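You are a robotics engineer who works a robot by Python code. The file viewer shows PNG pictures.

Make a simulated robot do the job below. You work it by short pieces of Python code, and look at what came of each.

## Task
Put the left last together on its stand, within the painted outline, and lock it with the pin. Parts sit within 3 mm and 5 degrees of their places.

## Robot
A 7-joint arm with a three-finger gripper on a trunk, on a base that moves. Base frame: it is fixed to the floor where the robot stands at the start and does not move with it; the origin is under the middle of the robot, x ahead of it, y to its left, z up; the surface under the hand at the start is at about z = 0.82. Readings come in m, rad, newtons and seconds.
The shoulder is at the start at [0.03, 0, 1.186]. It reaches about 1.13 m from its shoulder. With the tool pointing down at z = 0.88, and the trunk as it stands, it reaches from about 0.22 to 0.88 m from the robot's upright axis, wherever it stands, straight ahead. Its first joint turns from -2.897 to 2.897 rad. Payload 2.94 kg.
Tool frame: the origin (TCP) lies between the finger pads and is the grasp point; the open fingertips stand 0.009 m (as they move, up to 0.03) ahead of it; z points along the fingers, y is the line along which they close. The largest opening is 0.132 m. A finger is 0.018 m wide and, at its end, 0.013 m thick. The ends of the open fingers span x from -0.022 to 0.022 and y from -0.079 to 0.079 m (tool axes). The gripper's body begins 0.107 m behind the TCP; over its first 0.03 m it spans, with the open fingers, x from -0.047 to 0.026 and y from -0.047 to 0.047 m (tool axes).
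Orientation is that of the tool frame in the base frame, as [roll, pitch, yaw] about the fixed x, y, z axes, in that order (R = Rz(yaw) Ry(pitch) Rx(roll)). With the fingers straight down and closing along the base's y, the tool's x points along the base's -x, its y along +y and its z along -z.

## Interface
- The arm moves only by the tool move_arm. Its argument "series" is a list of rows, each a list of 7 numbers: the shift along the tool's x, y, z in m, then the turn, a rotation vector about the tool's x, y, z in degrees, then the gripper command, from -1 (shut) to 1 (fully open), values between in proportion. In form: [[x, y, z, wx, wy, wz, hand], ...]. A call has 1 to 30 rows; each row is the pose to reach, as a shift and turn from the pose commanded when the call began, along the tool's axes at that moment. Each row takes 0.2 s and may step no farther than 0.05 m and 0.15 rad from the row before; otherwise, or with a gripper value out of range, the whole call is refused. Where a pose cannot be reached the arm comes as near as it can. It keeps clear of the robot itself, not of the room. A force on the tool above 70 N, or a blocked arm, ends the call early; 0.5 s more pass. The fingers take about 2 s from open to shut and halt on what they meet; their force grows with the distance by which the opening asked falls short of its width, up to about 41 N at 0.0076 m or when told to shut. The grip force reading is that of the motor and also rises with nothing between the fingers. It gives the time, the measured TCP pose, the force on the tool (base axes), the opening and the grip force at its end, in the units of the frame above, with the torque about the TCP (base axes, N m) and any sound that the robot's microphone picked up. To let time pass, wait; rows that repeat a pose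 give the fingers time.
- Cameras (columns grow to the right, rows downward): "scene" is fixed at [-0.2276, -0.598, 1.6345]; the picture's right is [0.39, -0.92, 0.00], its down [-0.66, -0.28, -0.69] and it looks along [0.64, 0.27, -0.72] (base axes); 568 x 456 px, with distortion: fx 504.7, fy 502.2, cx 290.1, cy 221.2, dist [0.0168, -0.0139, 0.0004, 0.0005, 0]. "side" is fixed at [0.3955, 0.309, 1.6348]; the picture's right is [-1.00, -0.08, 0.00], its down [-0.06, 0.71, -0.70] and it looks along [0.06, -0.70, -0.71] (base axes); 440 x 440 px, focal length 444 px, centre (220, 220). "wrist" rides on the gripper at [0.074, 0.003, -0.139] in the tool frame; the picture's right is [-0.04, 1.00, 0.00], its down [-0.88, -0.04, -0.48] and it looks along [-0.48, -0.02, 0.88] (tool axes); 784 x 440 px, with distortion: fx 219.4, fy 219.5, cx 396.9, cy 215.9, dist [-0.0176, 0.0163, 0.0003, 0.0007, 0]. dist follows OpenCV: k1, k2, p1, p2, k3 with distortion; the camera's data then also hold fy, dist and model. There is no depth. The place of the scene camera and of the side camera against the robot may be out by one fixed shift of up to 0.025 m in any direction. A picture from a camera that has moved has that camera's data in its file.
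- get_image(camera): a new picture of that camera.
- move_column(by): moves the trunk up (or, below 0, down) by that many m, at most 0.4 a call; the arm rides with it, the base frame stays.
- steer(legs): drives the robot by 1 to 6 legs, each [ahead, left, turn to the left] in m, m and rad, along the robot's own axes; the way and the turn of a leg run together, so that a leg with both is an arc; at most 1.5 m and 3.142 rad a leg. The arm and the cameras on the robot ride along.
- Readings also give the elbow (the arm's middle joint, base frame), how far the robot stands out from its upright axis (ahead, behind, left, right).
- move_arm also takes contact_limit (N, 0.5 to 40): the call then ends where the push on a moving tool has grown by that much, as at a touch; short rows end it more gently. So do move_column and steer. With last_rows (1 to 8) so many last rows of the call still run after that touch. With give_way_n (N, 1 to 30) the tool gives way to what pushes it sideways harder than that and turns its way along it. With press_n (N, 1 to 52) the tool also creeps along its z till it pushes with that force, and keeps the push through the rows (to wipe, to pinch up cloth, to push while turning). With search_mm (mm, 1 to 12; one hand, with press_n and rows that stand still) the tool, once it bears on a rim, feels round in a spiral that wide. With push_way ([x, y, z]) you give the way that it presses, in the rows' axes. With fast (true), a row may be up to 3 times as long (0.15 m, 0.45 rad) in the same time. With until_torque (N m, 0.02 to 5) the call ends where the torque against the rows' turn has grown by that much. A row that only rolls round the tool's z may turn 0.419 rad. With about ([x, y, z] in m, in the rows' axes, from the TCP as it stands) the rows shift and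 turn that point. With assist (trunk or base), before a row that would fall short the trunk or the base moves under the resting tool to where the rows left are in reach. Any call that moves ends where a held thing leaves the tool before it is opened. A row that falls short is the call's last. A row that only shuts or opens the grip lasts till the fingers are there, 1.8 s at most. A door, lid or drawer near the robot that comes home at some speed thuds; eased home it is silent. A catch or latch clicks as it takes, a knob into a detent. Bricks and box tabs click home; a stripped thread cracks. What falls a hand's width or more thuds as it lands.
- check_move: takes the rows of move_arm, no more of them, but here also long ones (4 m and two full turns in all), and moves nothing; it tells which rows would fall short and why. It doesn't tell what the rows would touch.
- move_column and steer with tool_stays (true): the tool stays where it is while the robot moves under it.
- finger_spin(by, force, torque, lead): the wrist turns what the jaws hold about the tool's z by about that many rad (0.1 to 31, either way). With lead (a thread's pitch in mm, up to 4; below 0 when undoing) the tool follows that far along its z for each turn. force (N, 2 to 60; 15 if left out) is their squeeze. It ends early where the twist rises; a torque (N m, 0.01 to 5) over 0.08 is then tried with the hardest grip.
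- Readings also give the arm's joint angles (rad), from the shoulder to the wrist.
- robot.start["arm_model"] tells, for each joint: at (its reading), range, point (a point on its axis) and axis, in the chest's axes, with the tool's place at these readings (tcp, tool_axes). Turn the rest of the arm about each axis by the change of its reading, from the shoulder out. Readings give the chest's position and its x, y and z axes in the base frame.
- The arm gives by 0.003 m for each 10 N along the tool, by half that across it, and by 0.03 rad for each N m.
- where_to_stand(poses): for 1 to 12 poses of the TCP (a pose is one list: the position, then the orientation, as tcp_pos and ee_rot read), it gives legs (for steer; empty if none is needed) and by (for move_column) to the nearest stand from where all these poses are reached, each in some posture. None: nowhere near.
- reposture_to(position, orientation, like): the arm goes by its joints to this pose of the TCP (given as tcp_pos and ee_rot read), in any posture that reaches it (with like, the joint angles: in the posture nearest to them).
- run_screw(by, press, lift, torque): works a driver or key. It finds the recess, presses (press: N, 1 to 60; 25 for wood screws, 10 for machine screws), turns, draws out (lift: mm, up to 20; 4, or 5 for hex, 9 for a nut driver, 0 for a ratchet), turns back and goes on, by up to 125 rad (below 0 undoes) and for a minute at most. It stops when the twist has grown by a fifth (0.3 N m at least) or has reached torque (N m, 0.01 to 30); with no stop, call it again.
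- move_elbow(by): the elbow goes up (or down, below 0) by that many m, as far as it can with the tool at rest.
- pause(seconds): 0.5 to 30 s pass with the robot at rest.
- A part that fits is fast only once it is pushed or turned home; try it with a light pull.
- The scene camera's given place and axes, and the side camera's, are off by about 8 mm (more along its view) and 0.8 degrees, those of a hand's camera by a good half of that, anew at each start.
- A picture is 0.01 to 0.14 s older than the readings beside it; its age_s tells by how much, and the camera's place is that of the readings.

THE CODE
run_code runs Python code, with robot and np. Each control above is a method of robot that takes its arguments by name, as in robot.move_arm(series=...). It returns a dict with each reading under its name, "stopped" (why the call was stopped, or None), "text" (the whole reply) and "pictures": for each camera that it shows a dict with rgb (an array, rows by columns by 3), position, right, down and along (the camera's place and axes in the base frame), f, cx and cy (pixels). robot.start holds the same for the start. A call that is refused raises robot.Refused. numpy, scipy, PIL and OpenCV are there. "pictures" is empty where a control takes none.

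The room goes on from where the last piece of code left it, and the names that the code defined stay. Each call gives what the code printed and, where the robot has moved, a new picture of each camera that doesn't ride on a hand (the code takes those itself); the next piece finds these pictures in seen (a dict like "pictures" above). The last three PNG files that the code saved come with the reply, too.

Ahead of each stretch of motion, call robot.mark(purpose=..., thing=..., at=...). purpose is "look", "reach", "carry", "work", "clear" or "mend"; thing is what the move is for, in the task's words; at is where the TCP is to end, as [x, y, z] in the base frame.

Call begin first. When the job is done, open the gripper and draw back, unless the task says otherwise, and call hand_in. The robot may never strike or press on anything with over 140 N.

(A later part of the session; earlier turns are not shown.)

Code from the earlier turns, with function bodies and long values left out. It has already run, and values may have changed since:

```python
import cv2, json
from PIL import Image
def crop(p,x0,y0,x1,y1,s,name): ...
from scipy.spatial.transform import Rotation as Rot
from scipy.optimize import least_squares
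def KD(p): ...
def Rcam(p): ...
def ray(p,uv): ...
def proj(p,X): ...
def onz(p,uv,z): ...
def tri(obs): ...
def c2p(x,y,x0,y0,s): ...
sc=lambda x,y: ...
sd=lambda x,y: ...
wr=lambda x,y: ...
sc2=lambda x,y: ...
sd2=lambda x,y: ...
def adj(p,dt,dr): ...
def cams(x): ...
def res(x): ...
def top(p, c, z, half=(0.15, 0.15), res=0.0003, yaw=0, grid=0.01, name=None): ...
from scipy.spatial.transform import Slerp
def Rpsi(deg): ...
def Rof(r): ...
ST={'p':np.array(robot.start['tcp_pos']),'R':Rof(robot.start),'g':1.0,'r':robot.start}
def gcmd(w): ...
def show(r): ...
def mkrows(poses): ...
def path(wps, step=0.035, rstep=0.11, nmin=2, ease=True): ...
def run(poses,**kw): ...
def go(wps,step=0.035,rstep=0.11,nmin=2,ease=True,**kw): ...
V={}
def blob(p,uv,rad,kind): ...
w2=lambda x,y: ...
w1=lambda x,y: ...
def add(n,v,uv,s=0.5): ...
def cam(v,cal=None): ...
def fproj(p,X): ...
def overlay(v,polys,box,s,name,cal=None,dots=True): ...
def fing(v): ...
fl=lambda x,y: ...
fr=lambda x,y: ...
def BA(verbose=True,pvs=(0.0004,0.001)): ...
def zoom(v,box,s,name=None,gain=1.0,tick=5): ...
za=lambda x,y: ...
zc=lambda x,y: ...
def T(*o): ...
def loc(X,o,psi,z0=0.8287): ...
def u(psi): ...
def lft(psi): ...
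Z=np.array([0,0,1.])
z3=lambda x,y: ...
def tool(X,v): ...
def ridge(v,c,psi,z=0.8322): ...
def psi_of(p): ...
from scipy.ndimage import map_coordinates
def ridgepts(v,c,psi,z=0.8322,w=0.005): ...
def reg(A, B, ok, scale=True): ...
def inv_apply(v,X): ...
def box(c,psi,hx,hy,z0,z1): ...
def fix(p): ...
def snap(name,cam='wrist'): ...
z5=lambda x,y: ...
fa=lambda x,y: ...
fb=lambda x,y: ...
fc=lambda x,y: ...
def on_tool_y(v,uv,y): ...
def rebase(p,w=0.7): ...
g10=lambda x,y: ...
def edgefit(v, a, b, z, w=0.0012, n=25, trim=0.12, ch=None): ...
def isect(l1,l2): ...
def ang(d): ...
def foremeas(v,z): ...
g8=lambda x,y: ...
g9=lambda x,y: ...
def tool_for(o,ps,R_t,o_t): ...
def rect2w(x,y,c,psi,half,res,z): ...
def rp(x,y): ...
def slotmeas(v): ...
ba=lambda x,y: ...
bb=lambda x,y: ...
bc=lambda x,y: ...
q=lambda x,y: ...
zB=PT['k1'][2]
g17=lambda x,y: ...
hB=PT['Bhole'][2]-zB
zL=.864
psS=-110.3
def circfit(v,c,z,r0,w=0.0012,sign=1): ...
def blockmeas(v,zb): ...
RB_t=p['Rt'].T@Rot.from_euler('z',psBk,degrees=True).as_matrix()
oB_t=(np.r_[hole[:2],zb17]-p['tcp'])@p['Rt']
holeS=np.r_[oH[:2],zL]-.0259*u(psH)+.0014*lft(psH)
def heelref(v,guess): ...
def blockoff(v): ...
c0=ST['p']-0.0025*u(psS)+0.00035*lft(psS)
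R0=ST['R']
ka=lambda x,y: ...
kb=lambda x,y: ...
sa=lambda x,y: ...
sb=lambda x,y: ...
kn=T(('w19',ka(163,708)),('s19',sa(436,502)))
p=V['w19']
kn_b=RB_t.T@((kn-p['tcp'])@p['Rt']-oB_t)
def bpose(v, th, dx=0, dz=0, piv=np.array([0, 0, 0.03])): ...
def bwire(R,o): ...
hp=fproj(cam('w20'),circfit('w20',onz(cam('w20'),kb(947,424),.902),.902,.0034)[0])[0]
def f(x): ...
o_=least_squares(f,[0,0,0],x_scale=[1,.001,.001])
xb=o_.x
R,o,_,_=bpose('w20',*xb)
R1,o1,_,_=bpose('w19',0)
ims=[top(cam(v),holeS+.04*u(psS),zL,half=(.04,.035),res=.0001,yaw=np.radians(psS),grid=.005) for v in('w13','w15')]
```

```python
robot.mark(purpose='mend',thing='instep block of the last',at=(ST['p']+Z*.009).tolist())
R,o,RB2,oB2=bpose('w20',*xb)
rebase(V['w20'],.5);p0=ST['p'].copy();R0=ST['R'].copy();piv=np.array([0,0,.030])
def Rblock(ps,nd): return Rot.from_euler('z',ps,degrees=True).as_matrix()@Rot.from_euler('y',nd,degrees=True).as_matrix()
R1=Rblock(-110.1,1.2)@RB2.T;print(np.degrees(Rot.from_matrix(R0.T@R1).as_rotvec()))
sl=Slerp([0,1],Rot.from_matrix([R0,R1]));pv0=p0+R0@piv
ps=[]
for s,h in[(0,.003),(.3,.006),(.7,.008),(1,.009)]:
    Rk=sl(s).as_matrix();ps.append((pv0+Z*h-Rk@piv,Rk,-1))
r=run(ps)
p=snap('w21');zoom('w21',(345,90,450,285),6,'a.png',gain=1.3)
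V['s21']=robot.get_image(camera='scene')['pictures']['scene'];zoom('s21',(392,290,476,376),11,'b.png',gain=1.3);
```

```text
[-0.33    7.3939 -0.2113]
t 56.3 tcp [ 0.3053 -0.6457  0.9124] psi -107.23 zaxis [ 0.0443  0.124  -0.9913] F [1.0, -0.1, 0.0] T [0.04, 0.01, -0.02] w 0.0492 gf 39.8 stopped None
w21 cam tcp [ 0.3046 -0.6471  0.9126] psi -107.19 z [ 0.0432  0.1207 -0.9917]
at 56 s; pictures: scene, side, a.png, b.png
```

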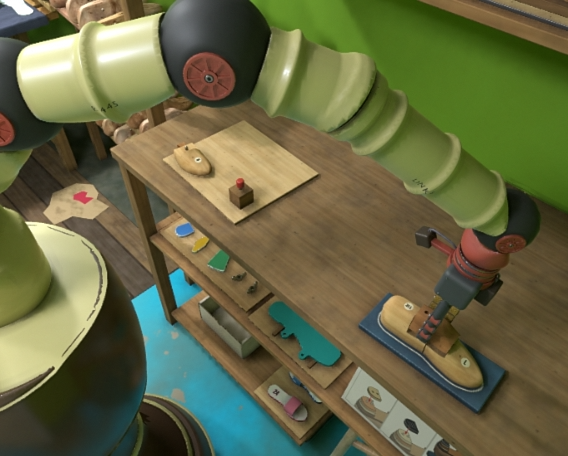

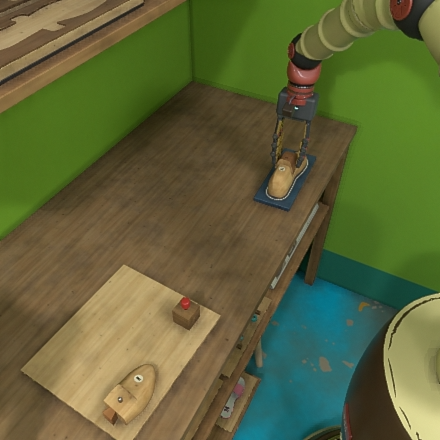

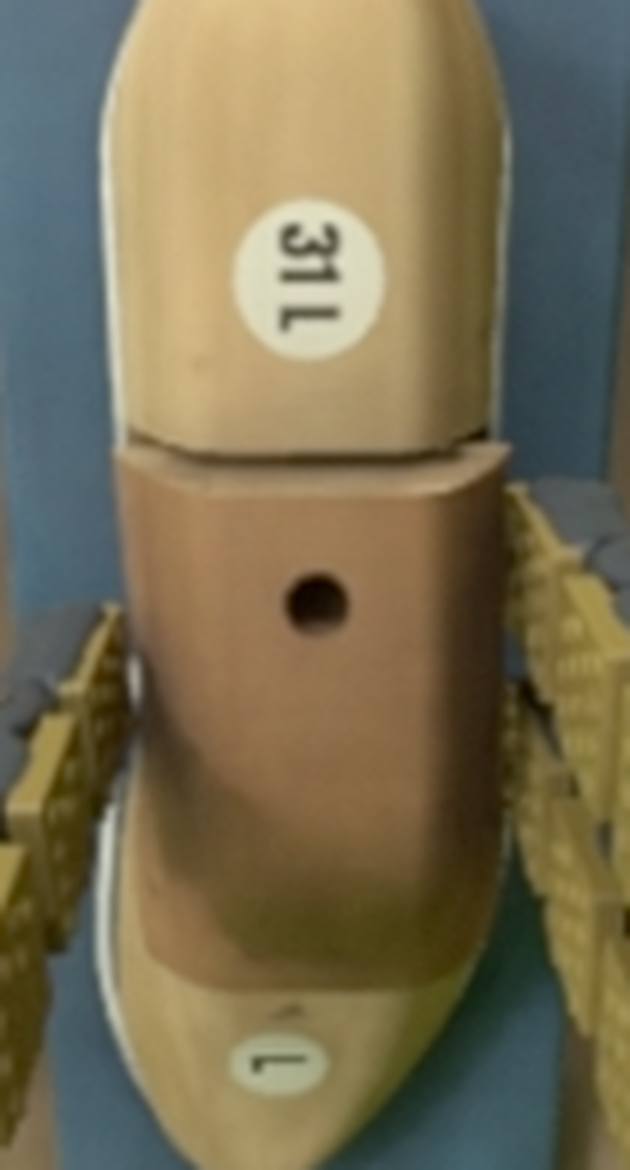

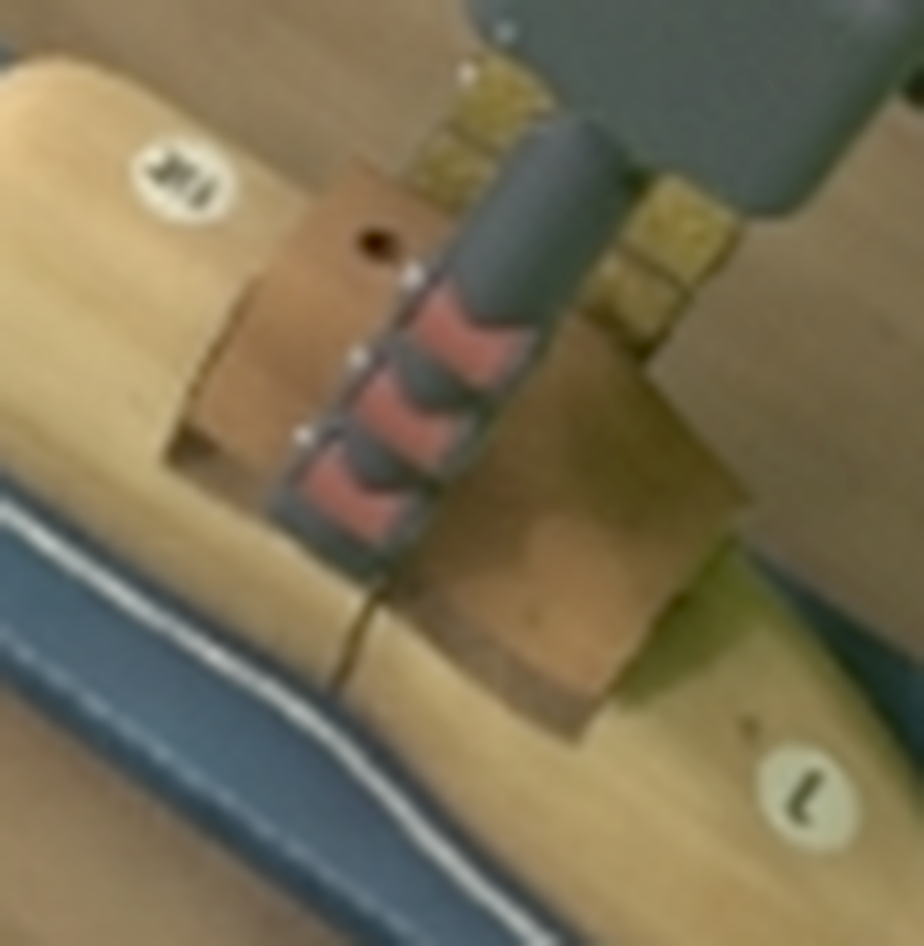

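```python
k21=lambda x,y:c2p(x,y,345,90,6)
def linepx(v,a,b,w=1.5,n=20):
    g=V[v]['rgb'].astype(float);a=np.array(a);b=np.array(b);t=(b-a)/np.linalg.norm(b-a);nn=np.array([-t[1],t[0]]);tt=np.linspace(-w,w,41);Q=[]
    for s in np.linspace(0,1,n):
        uv=a+(b-a)*s+tt[:,None]*nn;f=np.stack([map_coordinates(g[...,k],[uv[:,1],uv[:,0]],order=3) for k in range(3)],1)
        d=f[-4:].mean(0)-f[:4].mean(0);gr=np.clip(np.gradient(f@d),0,None);wv=np.clip(gr-.4*gr.max(),0,None);Q.append(a+(b-a)*s+nn*(wv*tt).sum()/wv.sum())
    Q=np.array(Q);k=np.polyfit(Q[:,0],Q[:,1],1);return np.array([[x,np.polyval(k,x)] for x in(a[0],b[0])])
def holepx(v,uv):
    c=cam(v);z=c['position'][2]-.127;return fproj(c,circfit(v,onz(c,uv,z),z,.0034)[0])[0]
f19=dict(hole=holepx('w19',ka(313,467)),top=linepx('w19',ka(215,360),ka(415,360)),front=linepx('w19',ka(250,800),ka(315,800)),cR=ka(107,269),cL=ka(518,269))
f21=dict(hole=holepx('w21',k21(317,603)),top=linepx('w21',k21(215,495),k21(415,495)),front=linepx('w21',k21(250,991),k21(350,991)),cR=k21(113,446),cL=k21(513,444))
R1,o1,_,_=bpose('w19',0);c=cam('w19')
def onplane(c,uv,R,o,ax,val):
    oo=(c['position']-o)@R;d=ray(c,uv)@R;return oo+d*(val-oo[ax])/d[ax]
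M=dict(hole=onplane(c,f19['hole'],R1,o1,2,hB),cR=onplane(c,f19['cR'],R1,o1,2,0),cL=onplane(c,f19['cL'],R1,o1,2,0),t0=onplane(c,f19['top'][0],R1,o1,2,hB),t1=onplane(c,f19['top'][1],R1,o1,2,hB),fr=onplane(c,f19['front'].mean(0),R1,o1,0,.06185))
print({k:(v*1000).round(1) for k,v in M.items()})
def bpose6(v,x):
    p=V[v];Rt=Rot.from_rotvec(np.radians(x[:3])).as_matrix()@RB2;ot=piv+Rot.from_rotvec(np.radians(x[:3])).apply(oB2-piv)+x[3:]/1000
    return p['Rt']@Rt,p['tcp']+p['Rt']@ot,Rt,ot
def fitblock(v,ft):
    c=cam(v)
    def f(x):
        R,o,_,_=bpose6(v,x);P_=lambda k:fproj(c,o+R@M[k])[0];k=np.polyfit(ft['top'][:,0],ft['top'][:,1],1)
        r=[(P_('hole')-ft['hole'])/.1,[(P_(t)[1]-np.polyval(k,P_(t)[0]))/.15 for t in('t0','t1')],[(P_('fr')[1]-ft['front'][:,1].mean())/.3],x[:3]/[.7,3,.7],x[3:]/[1.5,.3,1.]]
        if 'cR' in ft: r+=[(P_('cR')-ft['cR'])/.3,(P_('cL')-ft['cL'])/.3]
        return np.concatenate(r)
    o_=least_squares(f,np.zeros(6));print('fit',o_.x,np.round(o_.fun,1),np.sqrt(np.diag(np.linalg.inv(o_.jac.T@o_.jac))));return bpose6(v,o_.x)
R,o,RB3,oB3=fitblock('w21',f21);print('block fwd',R[:,0],'left',R[:,1],'heading',ang(R[:,0]))
# forepart reference from w15
zLl=zL-.0024
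def Llab(v,uv,rad): return onz(cam(v),blob(V[v],uv,rad,'white'),zLl)
for v in('w13','w15'): print(v,fproj(cam(v),holeS+.092*u(psS)-.004*lft(psS)-Z*.0024))
Lab15=Llab('w15',fproj(cam('w15'),holeS+.092*u(psS)-.004*lft(psS)-Z*.0024)[0],14)
rc=lambda x,y:rect2w(x-700,y,holeS+.04*u(psS),psS,(.04,.035),.0001,zL)
dw15,st15,h15=rc(1044,346),rc(1044,163),circfit('w15',holeS,zL,.0034,w=.002)[0]
lab15=heelref('w15',holeS-.03*u(psS))[0]
ps15=ang(Lab15-lab15);print('w15',[loc(x,Lab15,ps15,zL).round(2) for x in(dw15,st15,h15,lab15)],ps15)
def report(v,R,o,uvL):
    lab,rr,e=heelref(v,holeS-.03*u(psS));La=Llab(v,uvL,11);ps=ang(La-lab)
    print(v,'r',rr,'ps',ps,'heel label',loc(lab,La,ps,zL),'heel edge',loc(e[0],La,ps,zL),ang(e[1])-90)
    for n,q in dict(rear=(-.0115,0,0),hole=(0,0,0),socket=(.045,0,0),front=(.06185,0,0)).items(): print('  ',n,loc(o+R@q,La,ps,zL))
    return ps
report('w19',R1,o1,ka(281,822));ps21=report('w21',R,o,k21(279,1064))
overlay('w21',bwire(R,o),(345,90,450,285),6,'a.png');
```

```text
{'hole': array([-0. , -0.1, 34. ]), 'cR': array([-11.8, -25.2,   0. ]), 'cL': array([-12. ,  25.5,   0. ]), 't0': array([-11.8,  -9.9,  34. ]), 't1': array([-11.8,  10.1,  34. ]), 'fr': array([61.9, -3.8, 10.5])}
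fit [ 0.7747 -0.687  -0.0891 -1.4144  0.2074  1.8399] [-0.1  2.6 -2.  -1.7 -0.6  1.1 -0.2 -0.1 -0.9  0.7  1.8  0.5 -0.  -0.5  0.2] [0.2314 0.2082 0.2439 0.2171 0.1517 0.4481]
block fwd [-0.3431 -0.9392 -0.0149] left [ 0.9393 -0.343  -0.0089] heading -110.06944882872743
w13 [[398.0123 245.1746]]
w15 [[400.2733 250.102 ]]
w15 [array([-47.95,   3.43,   0.  ]), array([-29.67,   4.1 ,   0.  ]), array([-93.12,   1.65,   0.  ]), array([-123.27,   -0.  ,   34.46])] -112.41629356184582
w19 r 0.008016836125407874 ps -112.5266152830117 heel label [-122.8057   -0.       34.4621] heel edge [-104.5659    0.7092   34.0344] -109.35818158180088
   rear [-101.4062    0.9348   17.1007]
   hole [-89.9152   1.3879  17.0834]
   socket [-44.9502   3.1611  17.0157]
   front [-28.1133   3.825   16.9903]
w21 r 0.008075018059581905 ps -112.46001944157197 heel label [-123.9713   -0.       34.4621] heel edge [-105.6796    0.7375   34.0344] -109.12078834786847
   rear [-103.6093    1.4366   14.4047]
   hole [-92.1206   1.9162  14.2329]
   socket [-47.1648   3.793   13.5605]
   front [-30.3314   4.4957  13.3087]
at 56 s; pictures: a.png
```

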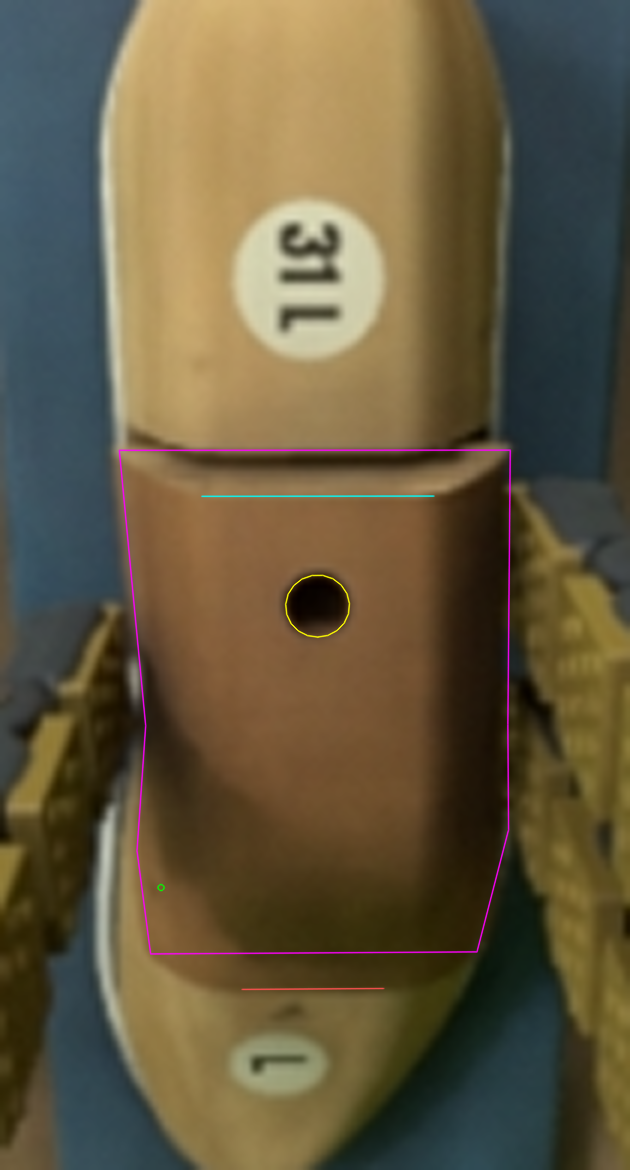

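```python
robot.mark(purpose='carry',thing='instep block of the last',at=(ST['p']-Z*.014).tolist())
c0=ST['p']-0.0012*u(psS)-0.00035*lft(psS);R0=ST['R']
r=run([(c0-Z*d,R0,-1) for d in (0.0005,0.0015,0.003,0.0045,0.006,0.007)],contact_limit=3)
p=snap('w22');zoom('w22',(345,90,450,285),6,'a.png',gain=1.3)
V['s22']=robot.get_image(camera='scene')['pictures']['scene'];zoom('s22',(392,290,476,376),11,'b.png',gain=1.3);
print(holepx('w22',k21(317,603))-f21['hole'])
```

```text
t 57.7 tcp [ 0.3034 -0.6468  0.9068] psi -107.29 zaxis [ 0.0439  0.119  -0.9919] F [-0.2, 1.0, -0.1] T [0.02, -0.02, 0.04] w 0.0492 gf 39.9 stopped None
w22 cam tcp [ 0.3045 -0.6465  0.9062] psi -107.18 z [ 0.0432  0.1209 -0.9917]
[ 0.0019 -0.026 ]
at 58 s; pictures: scene, side, a.png, b.png
```

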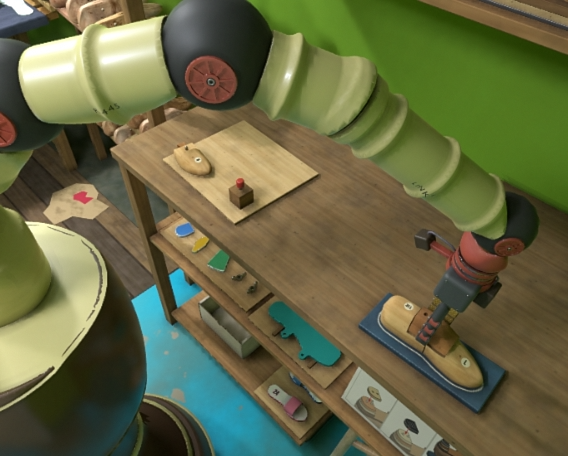

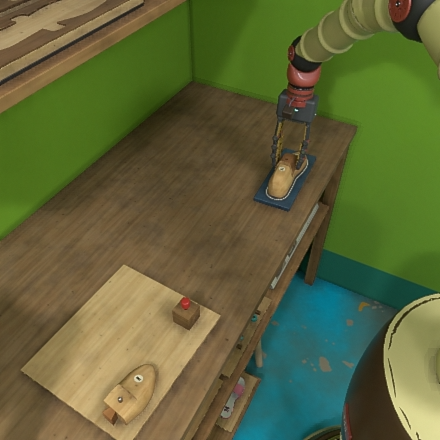

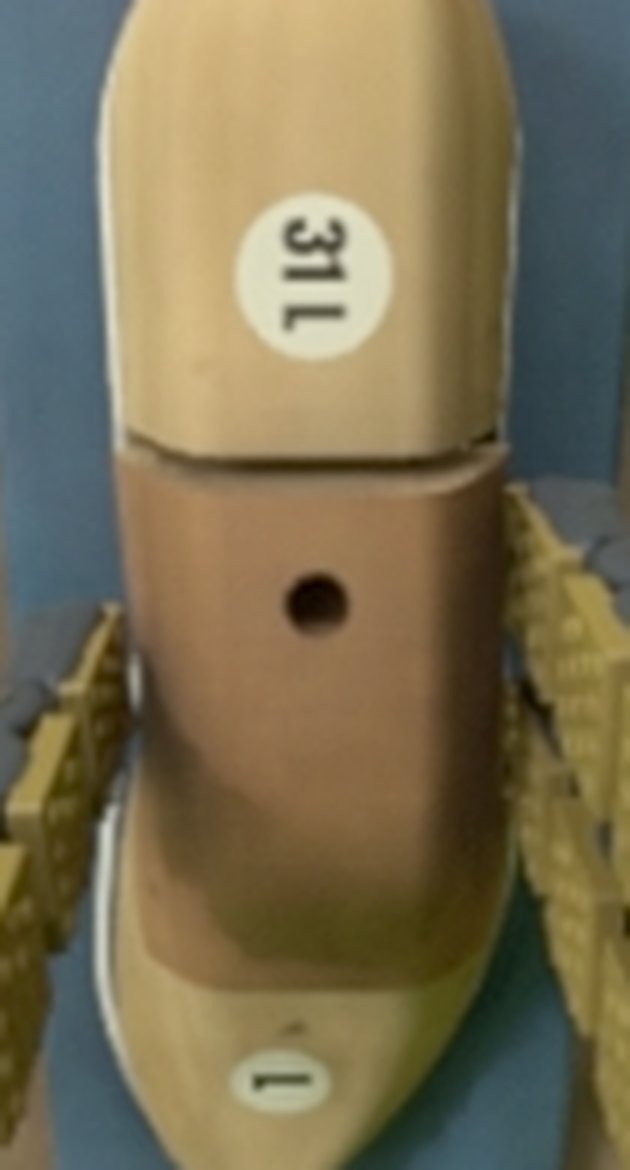

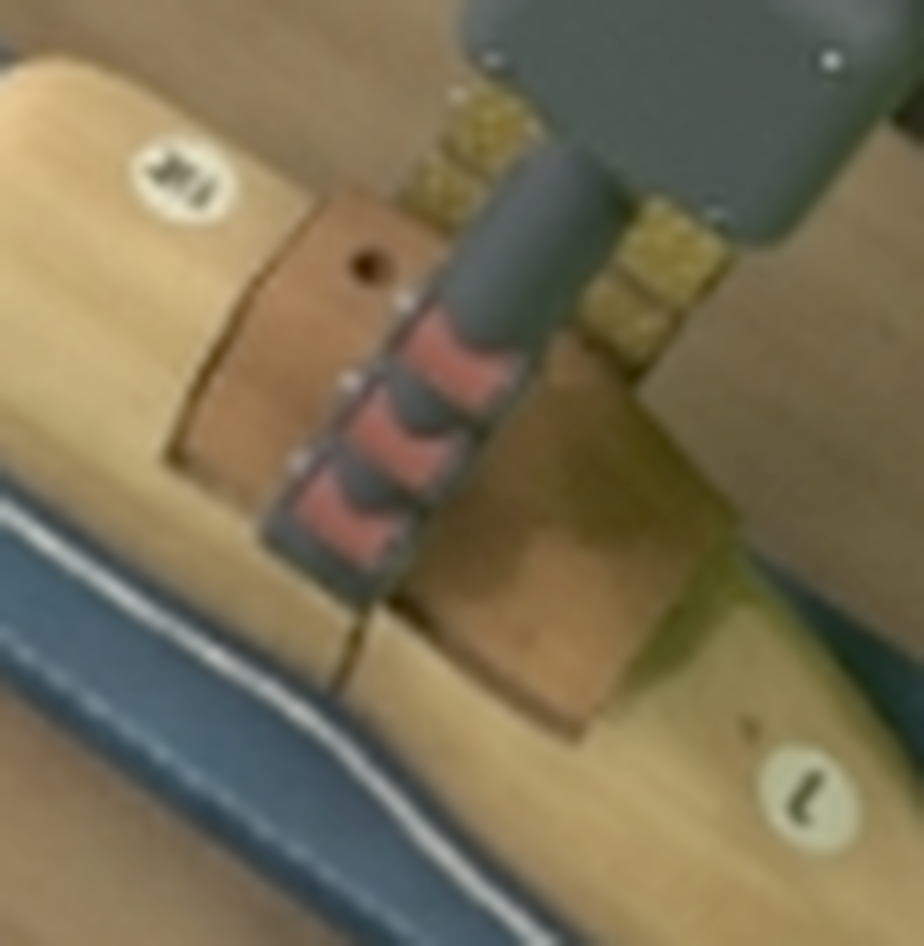

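```python
p=V['w22'];R=p['Rt']@RB3;o=p['tcp']+p['Rt']@oB3
report('w22',R,o,k21(281,1081));print(R[:,0],R[:,1])
```

```text
w22 r 0.008031968123774375 ps -112.46441217158191 heel label [-123.44      0.       34.4621] heel edge [-105.2226    0.6885   34.0344] -109.917712907518
   rear [-102.6985    0.9754    8.0009]
   hole [-91.2099   1.4574   7.8273]
   socket [-46.2546   3.3434   7.1482]
   front [-29.4213   4.0497   6.8939]
[-0.343  -0.9392 -0.0151] [ 0.9393 -0.3429 -0.009 ]
at 58 s; pictures: none, as the robot has not moved
```

```python
c0=ST['p'].copy();R0=ST['R']
r=run([(c0-Z*d-b*u(psS),R0,-1) for d,b in ((.0005,.0008),(.002,.0014),(.0035,.0018),(.005,.002),(.0065,.002),(.008,.002),(.0095,.002))],contact_limit=4)
p=snap('w23');zoom('w23',(345,90,450,285),6,'a.png',gain=1.3)
V['s23']=robot.get_image(camera='scene')['pictures']['scene'];zoom('s23',(392,290,476,376),11,'b.png',gain=1.3);
print(holepx('w23',k21(317,603))-f21['hole'])
R=p['Rt']@RB3;o=p['tcp']+p['Rt']@oB3
report('w23',R,o,k21(281,1100));
```

```text
time_s: 59.8
tcp_pos: [0.3053, -0.6434, 0.8981]
ee_rot: [3.135, -0.126, 1.272]
contact_force: [0.4, -0.3, 1.4]
ft_torque: [-0.05, 0.0, 0.0]
width: 0.0492
grip_force: 39.9
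joint angles: [1.201, 0.759, 0.393, 1.114, 0.101, 0.97, 0.609]
elbow: [0.1656, -0.3494, 1.4033]
joints allow a turn about the tool's z of: [2.269, -3.491]
trunk travel left (down, up): [-0.25, 0.29]
robot x, y, heading: [-0.0028, -0.0007, 0.004]
stands out: [0.352, 0.27, 0.27, 0.737]
chest position: [0.0044, -0.0063, 1.1838]
chest axes: [[1.0, 0.0, -0.0027], [0.0, 1.0, 0.0046], [0.0027, -0.0046, 1.0]]
stopped in row 7: the force on the tool changed by as much as was asked; the commanded pose now lies on the row's line, as far along as the tool got
t 59.8 tcp [ 0.3053 -0.6434  0.8981] psi -107.12 zaxis [ 0.0433  0.1182 -0.9921] F [0.4, -0.3, 1.4] T [-0.05, 0.0, 0.0] w 0.0492 gf 39.9 stopped stopped in row 7: the force on the tool changed by as much as was asked; the commanded pose now lies on the row's line, as far along as the tool got
w23 cam tcp [ 0.304  -0.644   0.8993] psi -107.23 z [ 0.0429  0.1185 -0.992 ]
[ 0.1028 -0.6151]
w23 r 0.008099624189618073 ps -112.51812323143474 heel label [-122.6308    0.       34.4621] heel edge [-104.2154    0.7133   34.0344] -109.87371964781968
   rear [-104.2036    0.959     1.0613]
   hole [-92.7146   1.4417   0.9148]
   socket [-47.7579   3.3304   0.3415]
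   front [-30.9242   4.0377   0.1268]
at 60 s; pictures: scene, side, a.png, b.png
```

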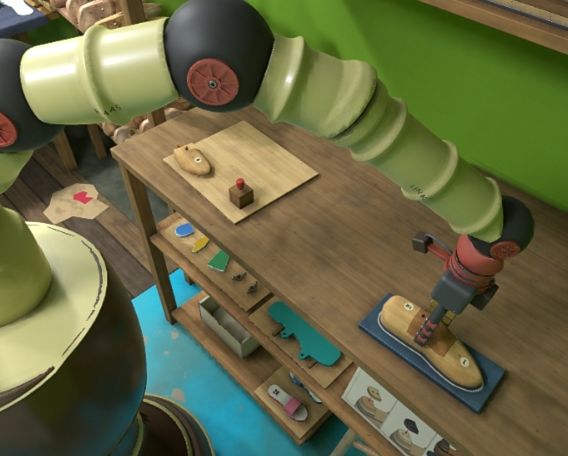

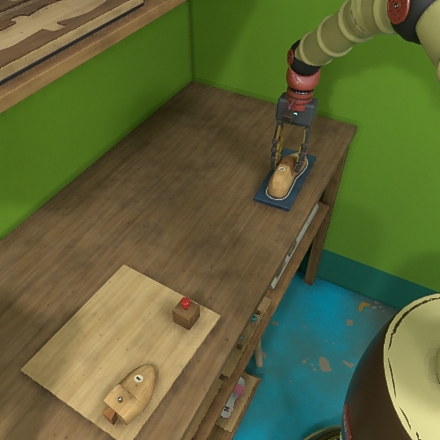

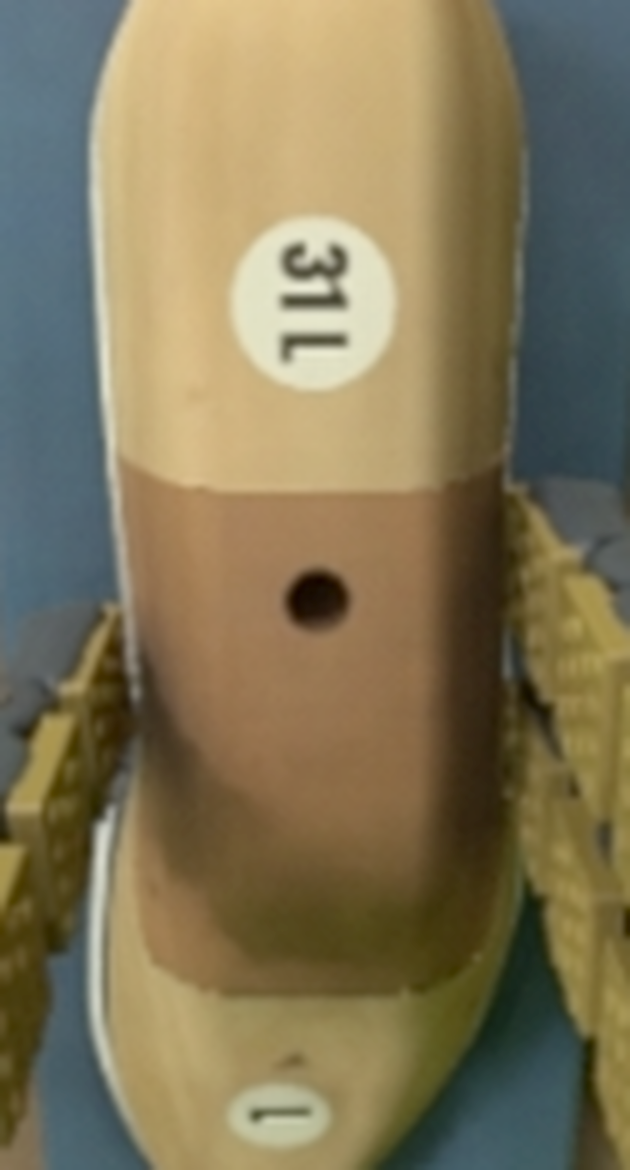

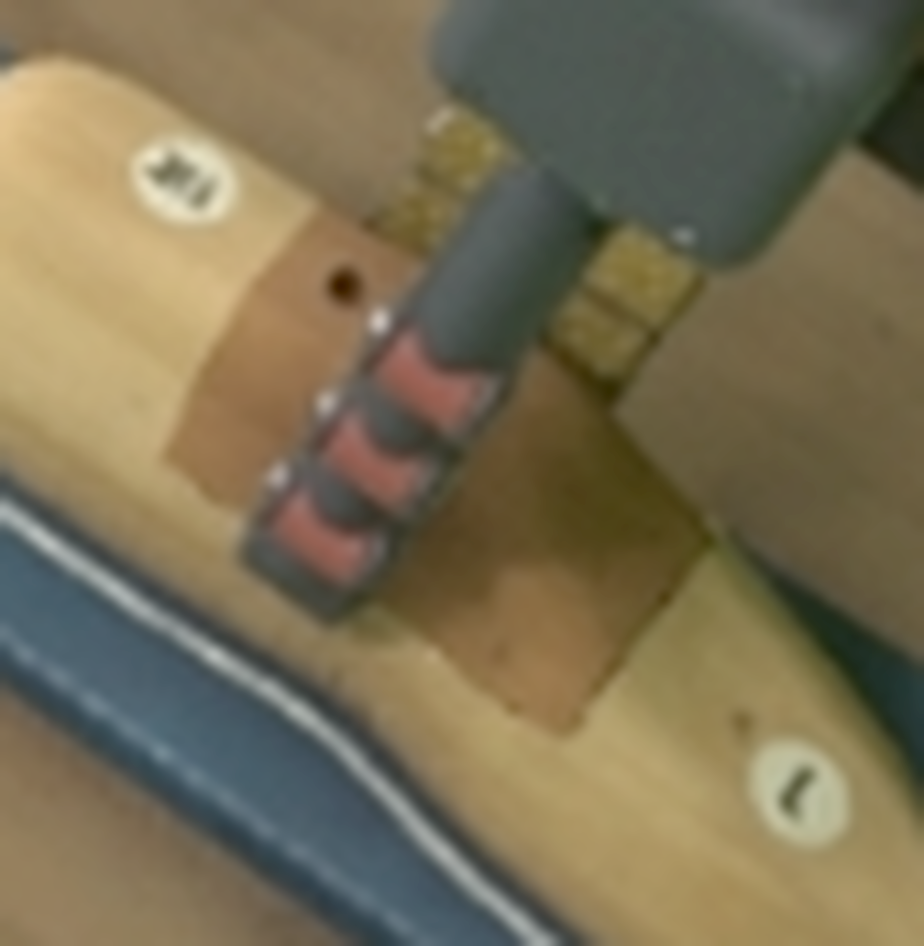

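```python
p16=lambda x,y:c2p(x,y,330,150,6)
top16=p16(391,1094);pinT=T(('w16',top16),('w1',w1(318,283)),('d9',bb(497,143)),('s9',bc(690,278)),('w9',wr(437,128)))
hc=[T(('w16',p16(258,797)),('d9',bb(538,390)),('s9',bc(505,408)),('w9',wr(565,25))),T(('w16',p16(562,824)),('d9',bb(328,268)),('w9',wr(621,226))),T(('w16',p16(228,1005)),('d9',bb(688,200)),('s9',bc(688,552)),('w9',wr(390,50))),T(('w16',p16(510,1028)),('s9',bc(893,420)),('w9',wr(477,247)))]
hcen=np.mean(hc,0);print('holder top',hcen,hcen[2]-zB,pinT[2]-zB)
def cyl(c,r,z0,z1): return [[np.r_[c[:2],z]+r*u(a) for a in range(0,361,15)] for z in(z0,z1)]
Wp=cyl(pinT,.0085,pinT[2]-.019,pinT[2]-.001)+cyl(pinT,.0035,hcen[2],hcen[2])
a=overlay('w16',Wp,(365,280,425,350),8,None);b=overlay('w9',Wp,(185,25,280,105),7,None)
Image.fromarray(np.hstack([a,b])).save('a.png')
a=overlay('s9',Wp,(226,172,256,202),18,None);b=overlay('d9',Wp,(170,291,200,321),18,None)
Image.fromarray(np.hstack([a,b])).save('b.png')
```

```text
[ 0.5101 -0.1747  0.8924] [[-0.6, 0.8], [-0.1, 0.4], [-0.1, 0.0], [-0.2, 0.3], [0.7, 1.3]]
[ 0.5014 -0.1485  0.8667] [[0.0, -0.1], [-0.1, 0.1], [-0.1, -0.0], [-1.3, 0.0]]
[ 0.5365 -0.1669  0.8653] [[0.2, 0.5], [-0.1, 0.4], [-1.0, 0.3]]
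[ 0.4837 -0.1846  0.8664] [[0.3, -0.2], [-0.4, 0.0], [-0.6, 0.3], [-2.7, 1.5]]
[ 0.5198 -0.2005  0.8675] [[-0.3, 0.2], [0.0, -0.0], [0.6, 0.2]]
holder top [ 0.5103 -0.1751  0.8665] 0.03926084558079923 0.0651699836053844
at 60 s; pictures: a.png, b.png
```

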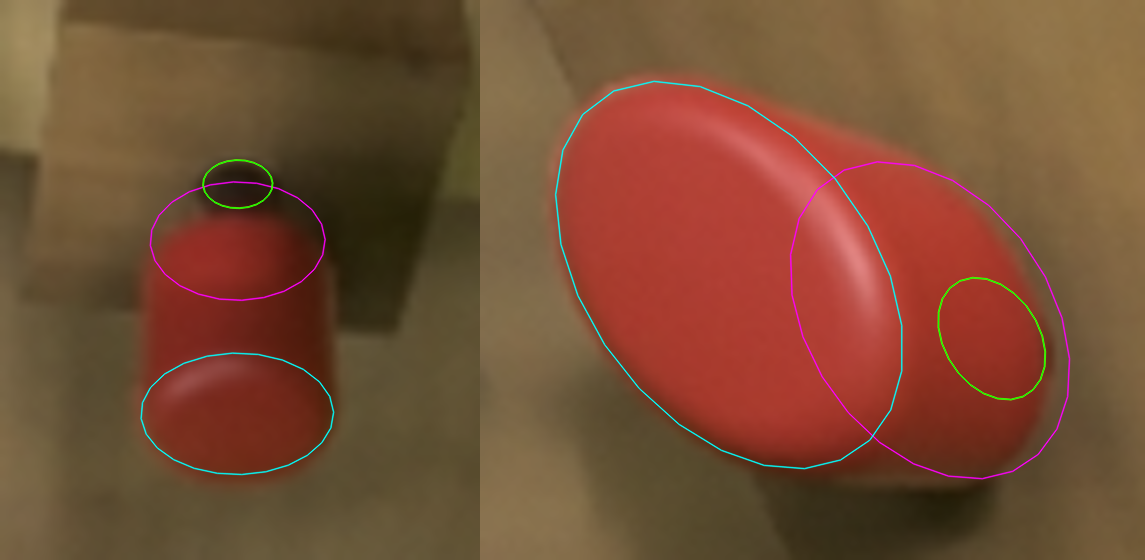

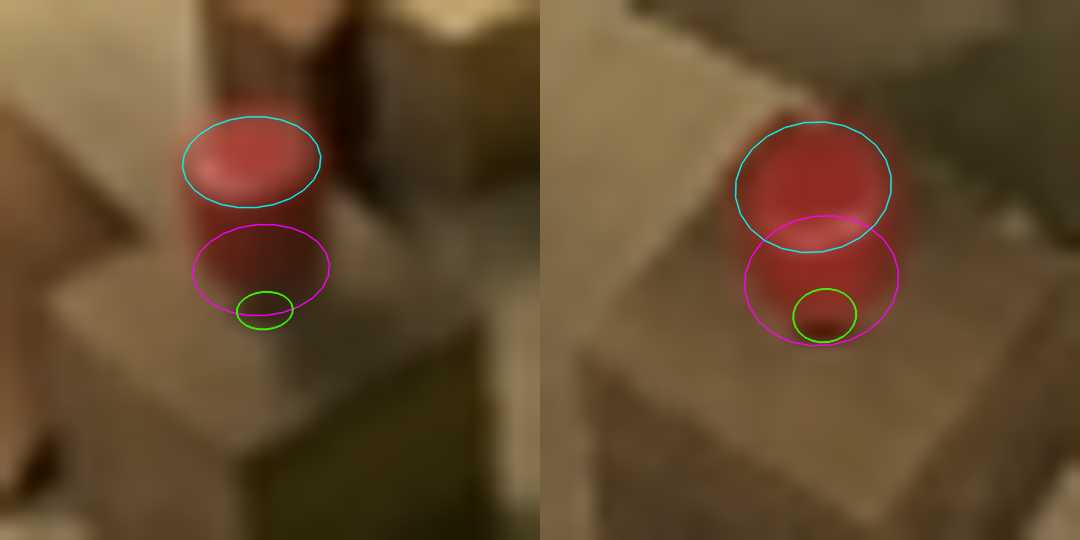

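```python
robot.mark(purpose='work',thing='instep block of the last',at=ST['p'].tolist())
c0=ST['p'].copy();R0=ST['R']
r=run([(c0-Z*.002,R0,-1)]*2)
robot.mark(purpose='clear',thing='instep block of the last',at=(c0+Z*.06).tolist())
r=run([(c0+Z*.001,R0,gcmd(.056)),(c0+Z*.002,R0,gcmd(.07))])
p=snap('w24');rebase(p,.5);p0=ST['p'].copy()
zoom('w24',(345,90,450,285),6,'b.png',gain=1.3)
gP=np.r_[(pinT[:2]+hcen[:2])/2,0.906];psP=-110
robot.mark(purpose='reach',thing='pin',at=gP.tolist())
Rm=Slerp([0,1],Rot.from_matrix([ST['R'],Rpsi(psP)]))
ps=path([(p0+Z*.04,Rm(.15).as_matrix(),gcmd(.07)),(p0+Z*.07+[.013,.03,0],Rm(.5).as_matrix(),gcmd(.065)),(gP+Z*.06+[-.013,-.03,0],Rpsi(psP),gcmd(.045)),(gP+Z*.03,Rpsi(psP),gcmd(.042)),(gP,Rpsi(psP),gcmd(.042))],step=.033,rstep=.12)
print(len(ps));r=run(ps)
p=snap('w25');zoom('w25',(330,130,470,290),7,'a.png',gain=1.2)
V['s25']=robot.get_image(camera='scene')['pictures']['scene'];zoom('s25',(370,285,495,400),9,'c.png',gain=1.2);
```

```text
t 60.2 tcp [ 0.3051 -0.6433  0.898 ] psi -107.18 zaxis [ 0.0491  0.1163 -0.992 ] F [1.5, -0.1, 3.5] T [-0.03, -0.1, 0.02] w 0.0492 gf 39.8 stopped None
t 61.2 tcp [ 0.3048 -0.6433  0.8992] psi -107.29 zaxis [ 0.0444  0.1271 -0.9909] F [0.6, 0.7, 0.4] T [0.0, 0.04, 0.0] w 0.0697 gf 0.0 stopped None
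w24 cam tcp [ 0.3037 -0.6443  0.9002] psi -107.21 z [ 0.0419  0.127  -0.991 ]
22
t 66.1 tcp [ 0.5082 -0.1729  0.9052] psi -109.93 zaxis [-0.0019 -0.0036 -1.    ] F [0.3, 0.3, -0.3] T [-0.03, 0.0, 0.01] w 0.043 gf 0.1 stopped None
w25 cam tcp [ 0.5084 -0.1715  0.9053] psi -109.82 z [-0.0038 -0.0032 -1.    ]
at 66 s; pictures: scene, side, b.png, a.png, c.png
```

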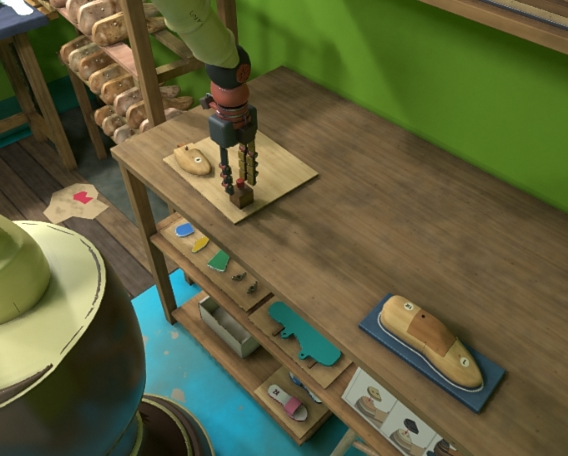

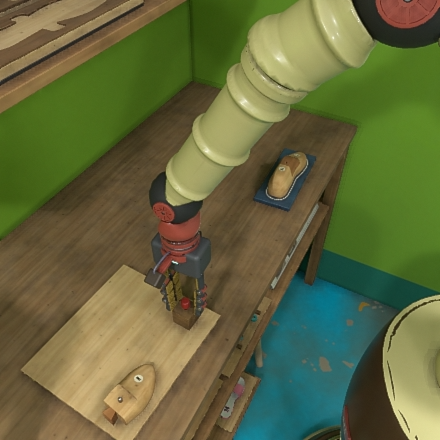

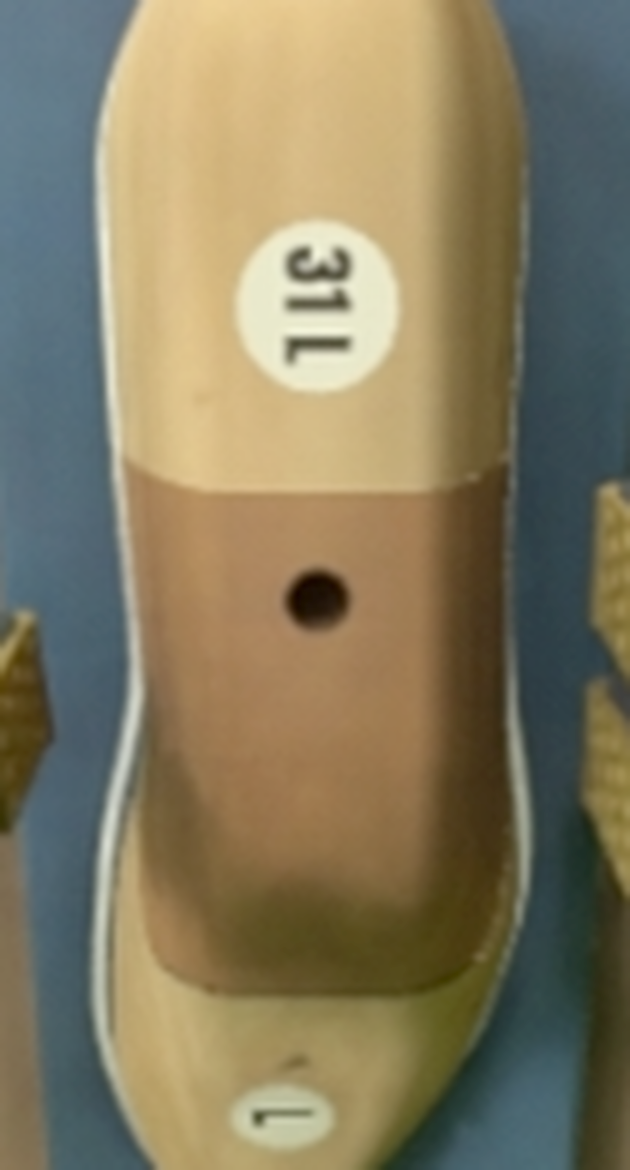

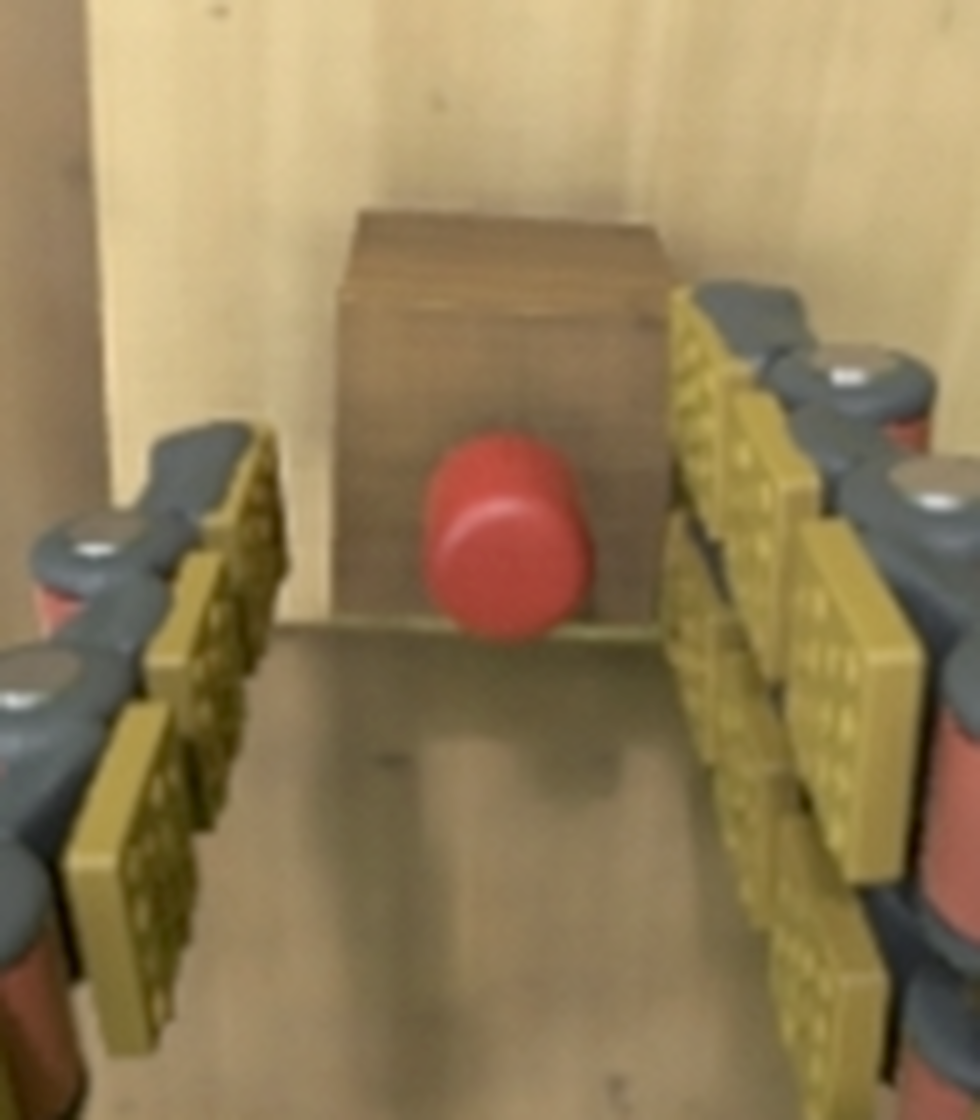

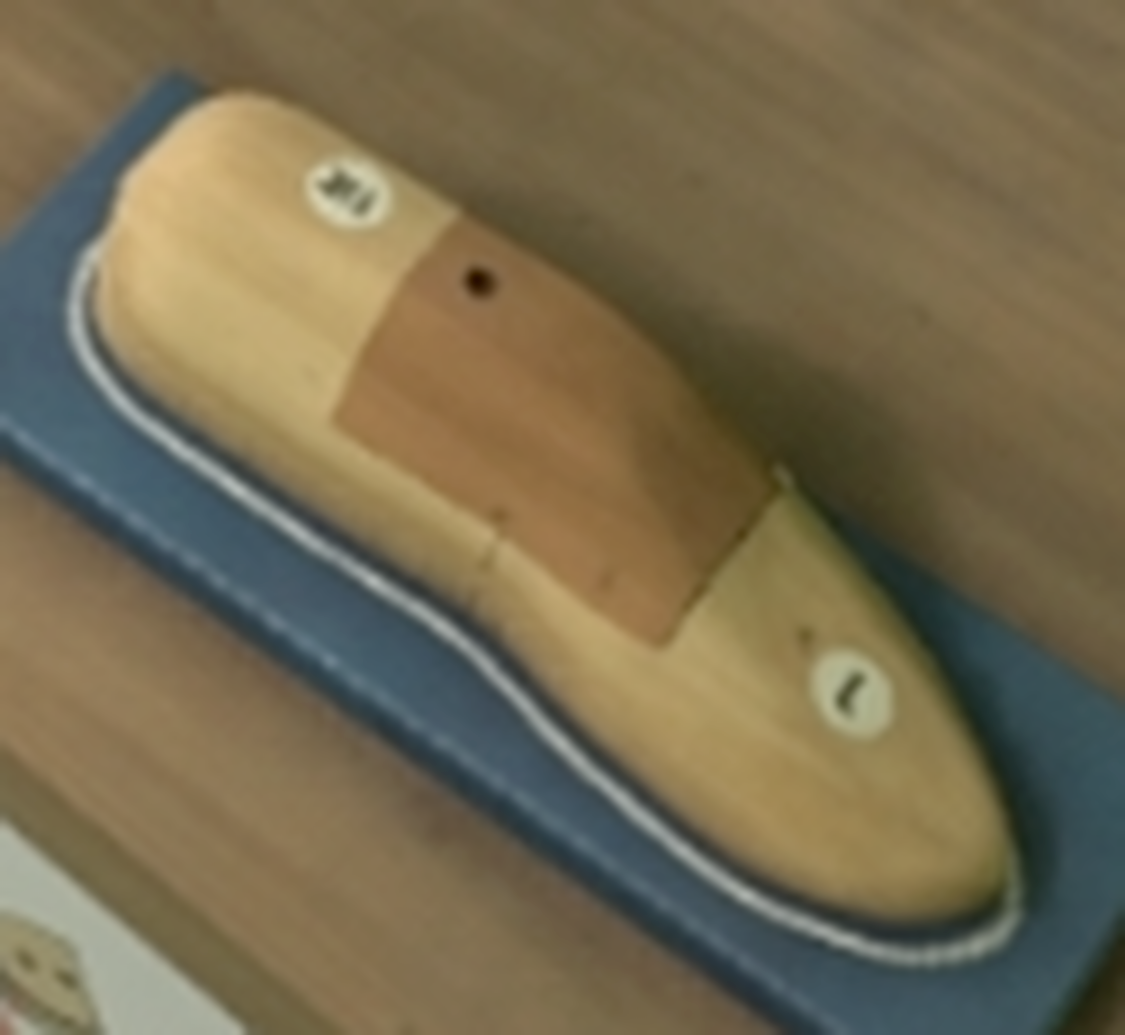

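```python
g25=lambda x,y:c2p(x,y,330,130,7)
def redcontour(v,box):
    x0,y0,x1,y1=box;im=V[v]['rgb'][y0:y1,x0:x1].astype(np.float32);s=8
    f=cv2.resize((im[...,0]-im[...,1])/(im[...,0]+im[...,1]+20),None,fx=s,fy=s,interpolation=cv2.INTER_CUBIC)
    m=(f>0.29).astype(np.uint8);k=max(cv2.findContours(m,cv2.RETR_EXTERNAL,cv2.CHAIN_APPROX_NONE)[0],key=cv2.contourArea)[:,0]
    return np.c_[x0+(k[:,0]+.5)/s-.5,y0+(k[:,1]+.5)/s-.5]
DIRS=np.array([[np.cos(a),np.sin(a)] for a in np.linspace(0,2*np.pi,24,endpoint=False)])
def headpts(c,r,h1,h2,r2,ax=Z):
    e1=np.cross(ax,[1,0,0]);e1/=np.linalg.norm(e1);e2=np.cross(ax,e1);A=np.linspace(0,2*np.pi,60)[:,None];ring=np.cos(A)*e1+np.sin(A)*e2
    return np.vstack([c+ring*(r-.0015),c-ax*.0015+ring*r,c-ax*h1+ring*r,c-ax*h2+ring*r2])
SC={v:(redcontour(v,b)@DIRS.T).max(0) for v,b in dict(w25=(380,180,425,230),w16=(370,295,420,350),w9=(185,25,280,105),w1=(390,135,415,160)).items()}
vs=list(SC)
def f(x):
    r=[]
    for i,v in enumerate(vs):
        d=x[7+3*i:10+3*i];r+= [((fproj(cam(v),headpts(x[:3]+d,*x[3:7]))@DIRS.T).max(0)-SC[v])/.3,d/(.0003 if v=='w25' else .001)]
    return np.concatenate(r+[[(x[4]-.015)/.003,(x[5]-.019)/.003,(x[6]-.005)/.002]])
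o_=least_squares(f,np.r_[pinT,.009,.015,.019,.005,np.zeros(12)],x_scale=.001);print(o_.x,o_.cost);HP=o_.x[3:7]
pin25=o_.x[:3]+o_.x[7:10];print('pin top in tool',tool(pin25,'w25'))
for uv,y in[(g25(270,428),-.0215),(g25(288,572),-.0215),(g25(674,291),.0215),(g25(670,452),.0215),(g25(668,515),.0215),(g25(661,650),.0215)]: print(on_tool_y('w25',uv,y))
```

```text
[ 0.511  -0.1733  0.8955  0.0082  0.0162  0.0194  0.0051  0.      0.0002  0.0003 -0.0006 -0.0007 -0.0021  0.0006  0.0001  0.0005 -0.0004 -0.0018 -0.0014] 46.497895716438514
pin top in tool [-0.4845  3.0373  9.5598]
[ 10.5083 -21.5     24.4862]
[ -7.1925 -21.5     25.4862]
[22.6187 21.5    26.7673]
[ 4.1181 21.5    28.031 ]
[-3.9272 21.5    28.9418]
[-24.2281  21.5     33.6711]
at 66 s; pictures: none, as the robot has not moved
```

```python
c=cam('w25');a=onz(c,g25(340,290),hcen[2]);b=onz(c,g25(333,616),hcen[2]);a0=onz(c,g25(360,211),zB);b0=onz(c,g25(652,227),zB)
print(tool(a,'w25'),tool(b,'w25'),tool(a0,'w25'),tool(b0,'w25'))
print('holder mid',tool((b+np.r_[b0[:2],b[2]])/2,'w25'))
for z in(.892,.8935,.895): print(z,tool(onz(c,g25(510,568),z),'w25'))
X=onz(c,g25(510,568),.8932)
overlay('w25',cyl(X,.0082,.877,.8922)+cyl(X,.005,.874,.874),(375,175,430,235),14,'a.png');
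```

```text
[ 20.8813 -14.1054  38.8064] [-20.3643 -18.5718  38.9964] [ 20.0013 -14.1427  78.0717] [15.9433 25.0281 77.9903]
holder mid [-2.2955  3.1786 38.8632]
0.892 [-1.792   3.2598 13.3309]
0.8935 [-1.029   3.2404 11.8276]
0.895 [-0.266   3.2209 10.3243]
at 66 s; pictures: a.png
```

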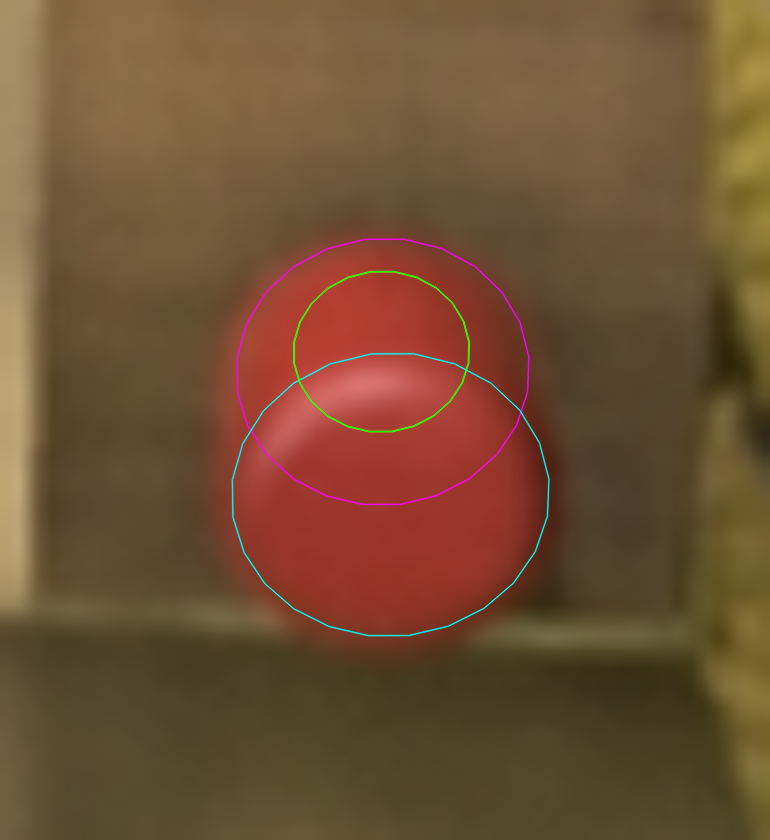

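```python
g1=ST['p']+0.0031*lft(psP)+.0016*u(psP)+Z*.0005
r=run([(g1,ST['R'],gcmd(0.034)),(g1,ST['R'],gcmd(0.022)),(g1,ST['R'],gcmd(0.008)),(g1,ST['R'],-1)])
p=snap('w26');zoom('w26',(330,130,470,290),7,'a.png',gain=1.2);
```

```text
t 68.3 tcp [ 0.5105 -0.1756  0.9064] psi -109.81 zaxis [-0.0057 -0.0022 -1.    ] F [0.7, 0.9, 1.9] T [0.07, 0.01, -0.02] w 0.0168 gf 29.3 stopped None
w26 cam tcp [ 0.5102 -0.1762  0.9058] psi -109.88 z [-0.0022 -0.0002 -1.    ]
at 68 s; pictures: scene, side, a.png
```

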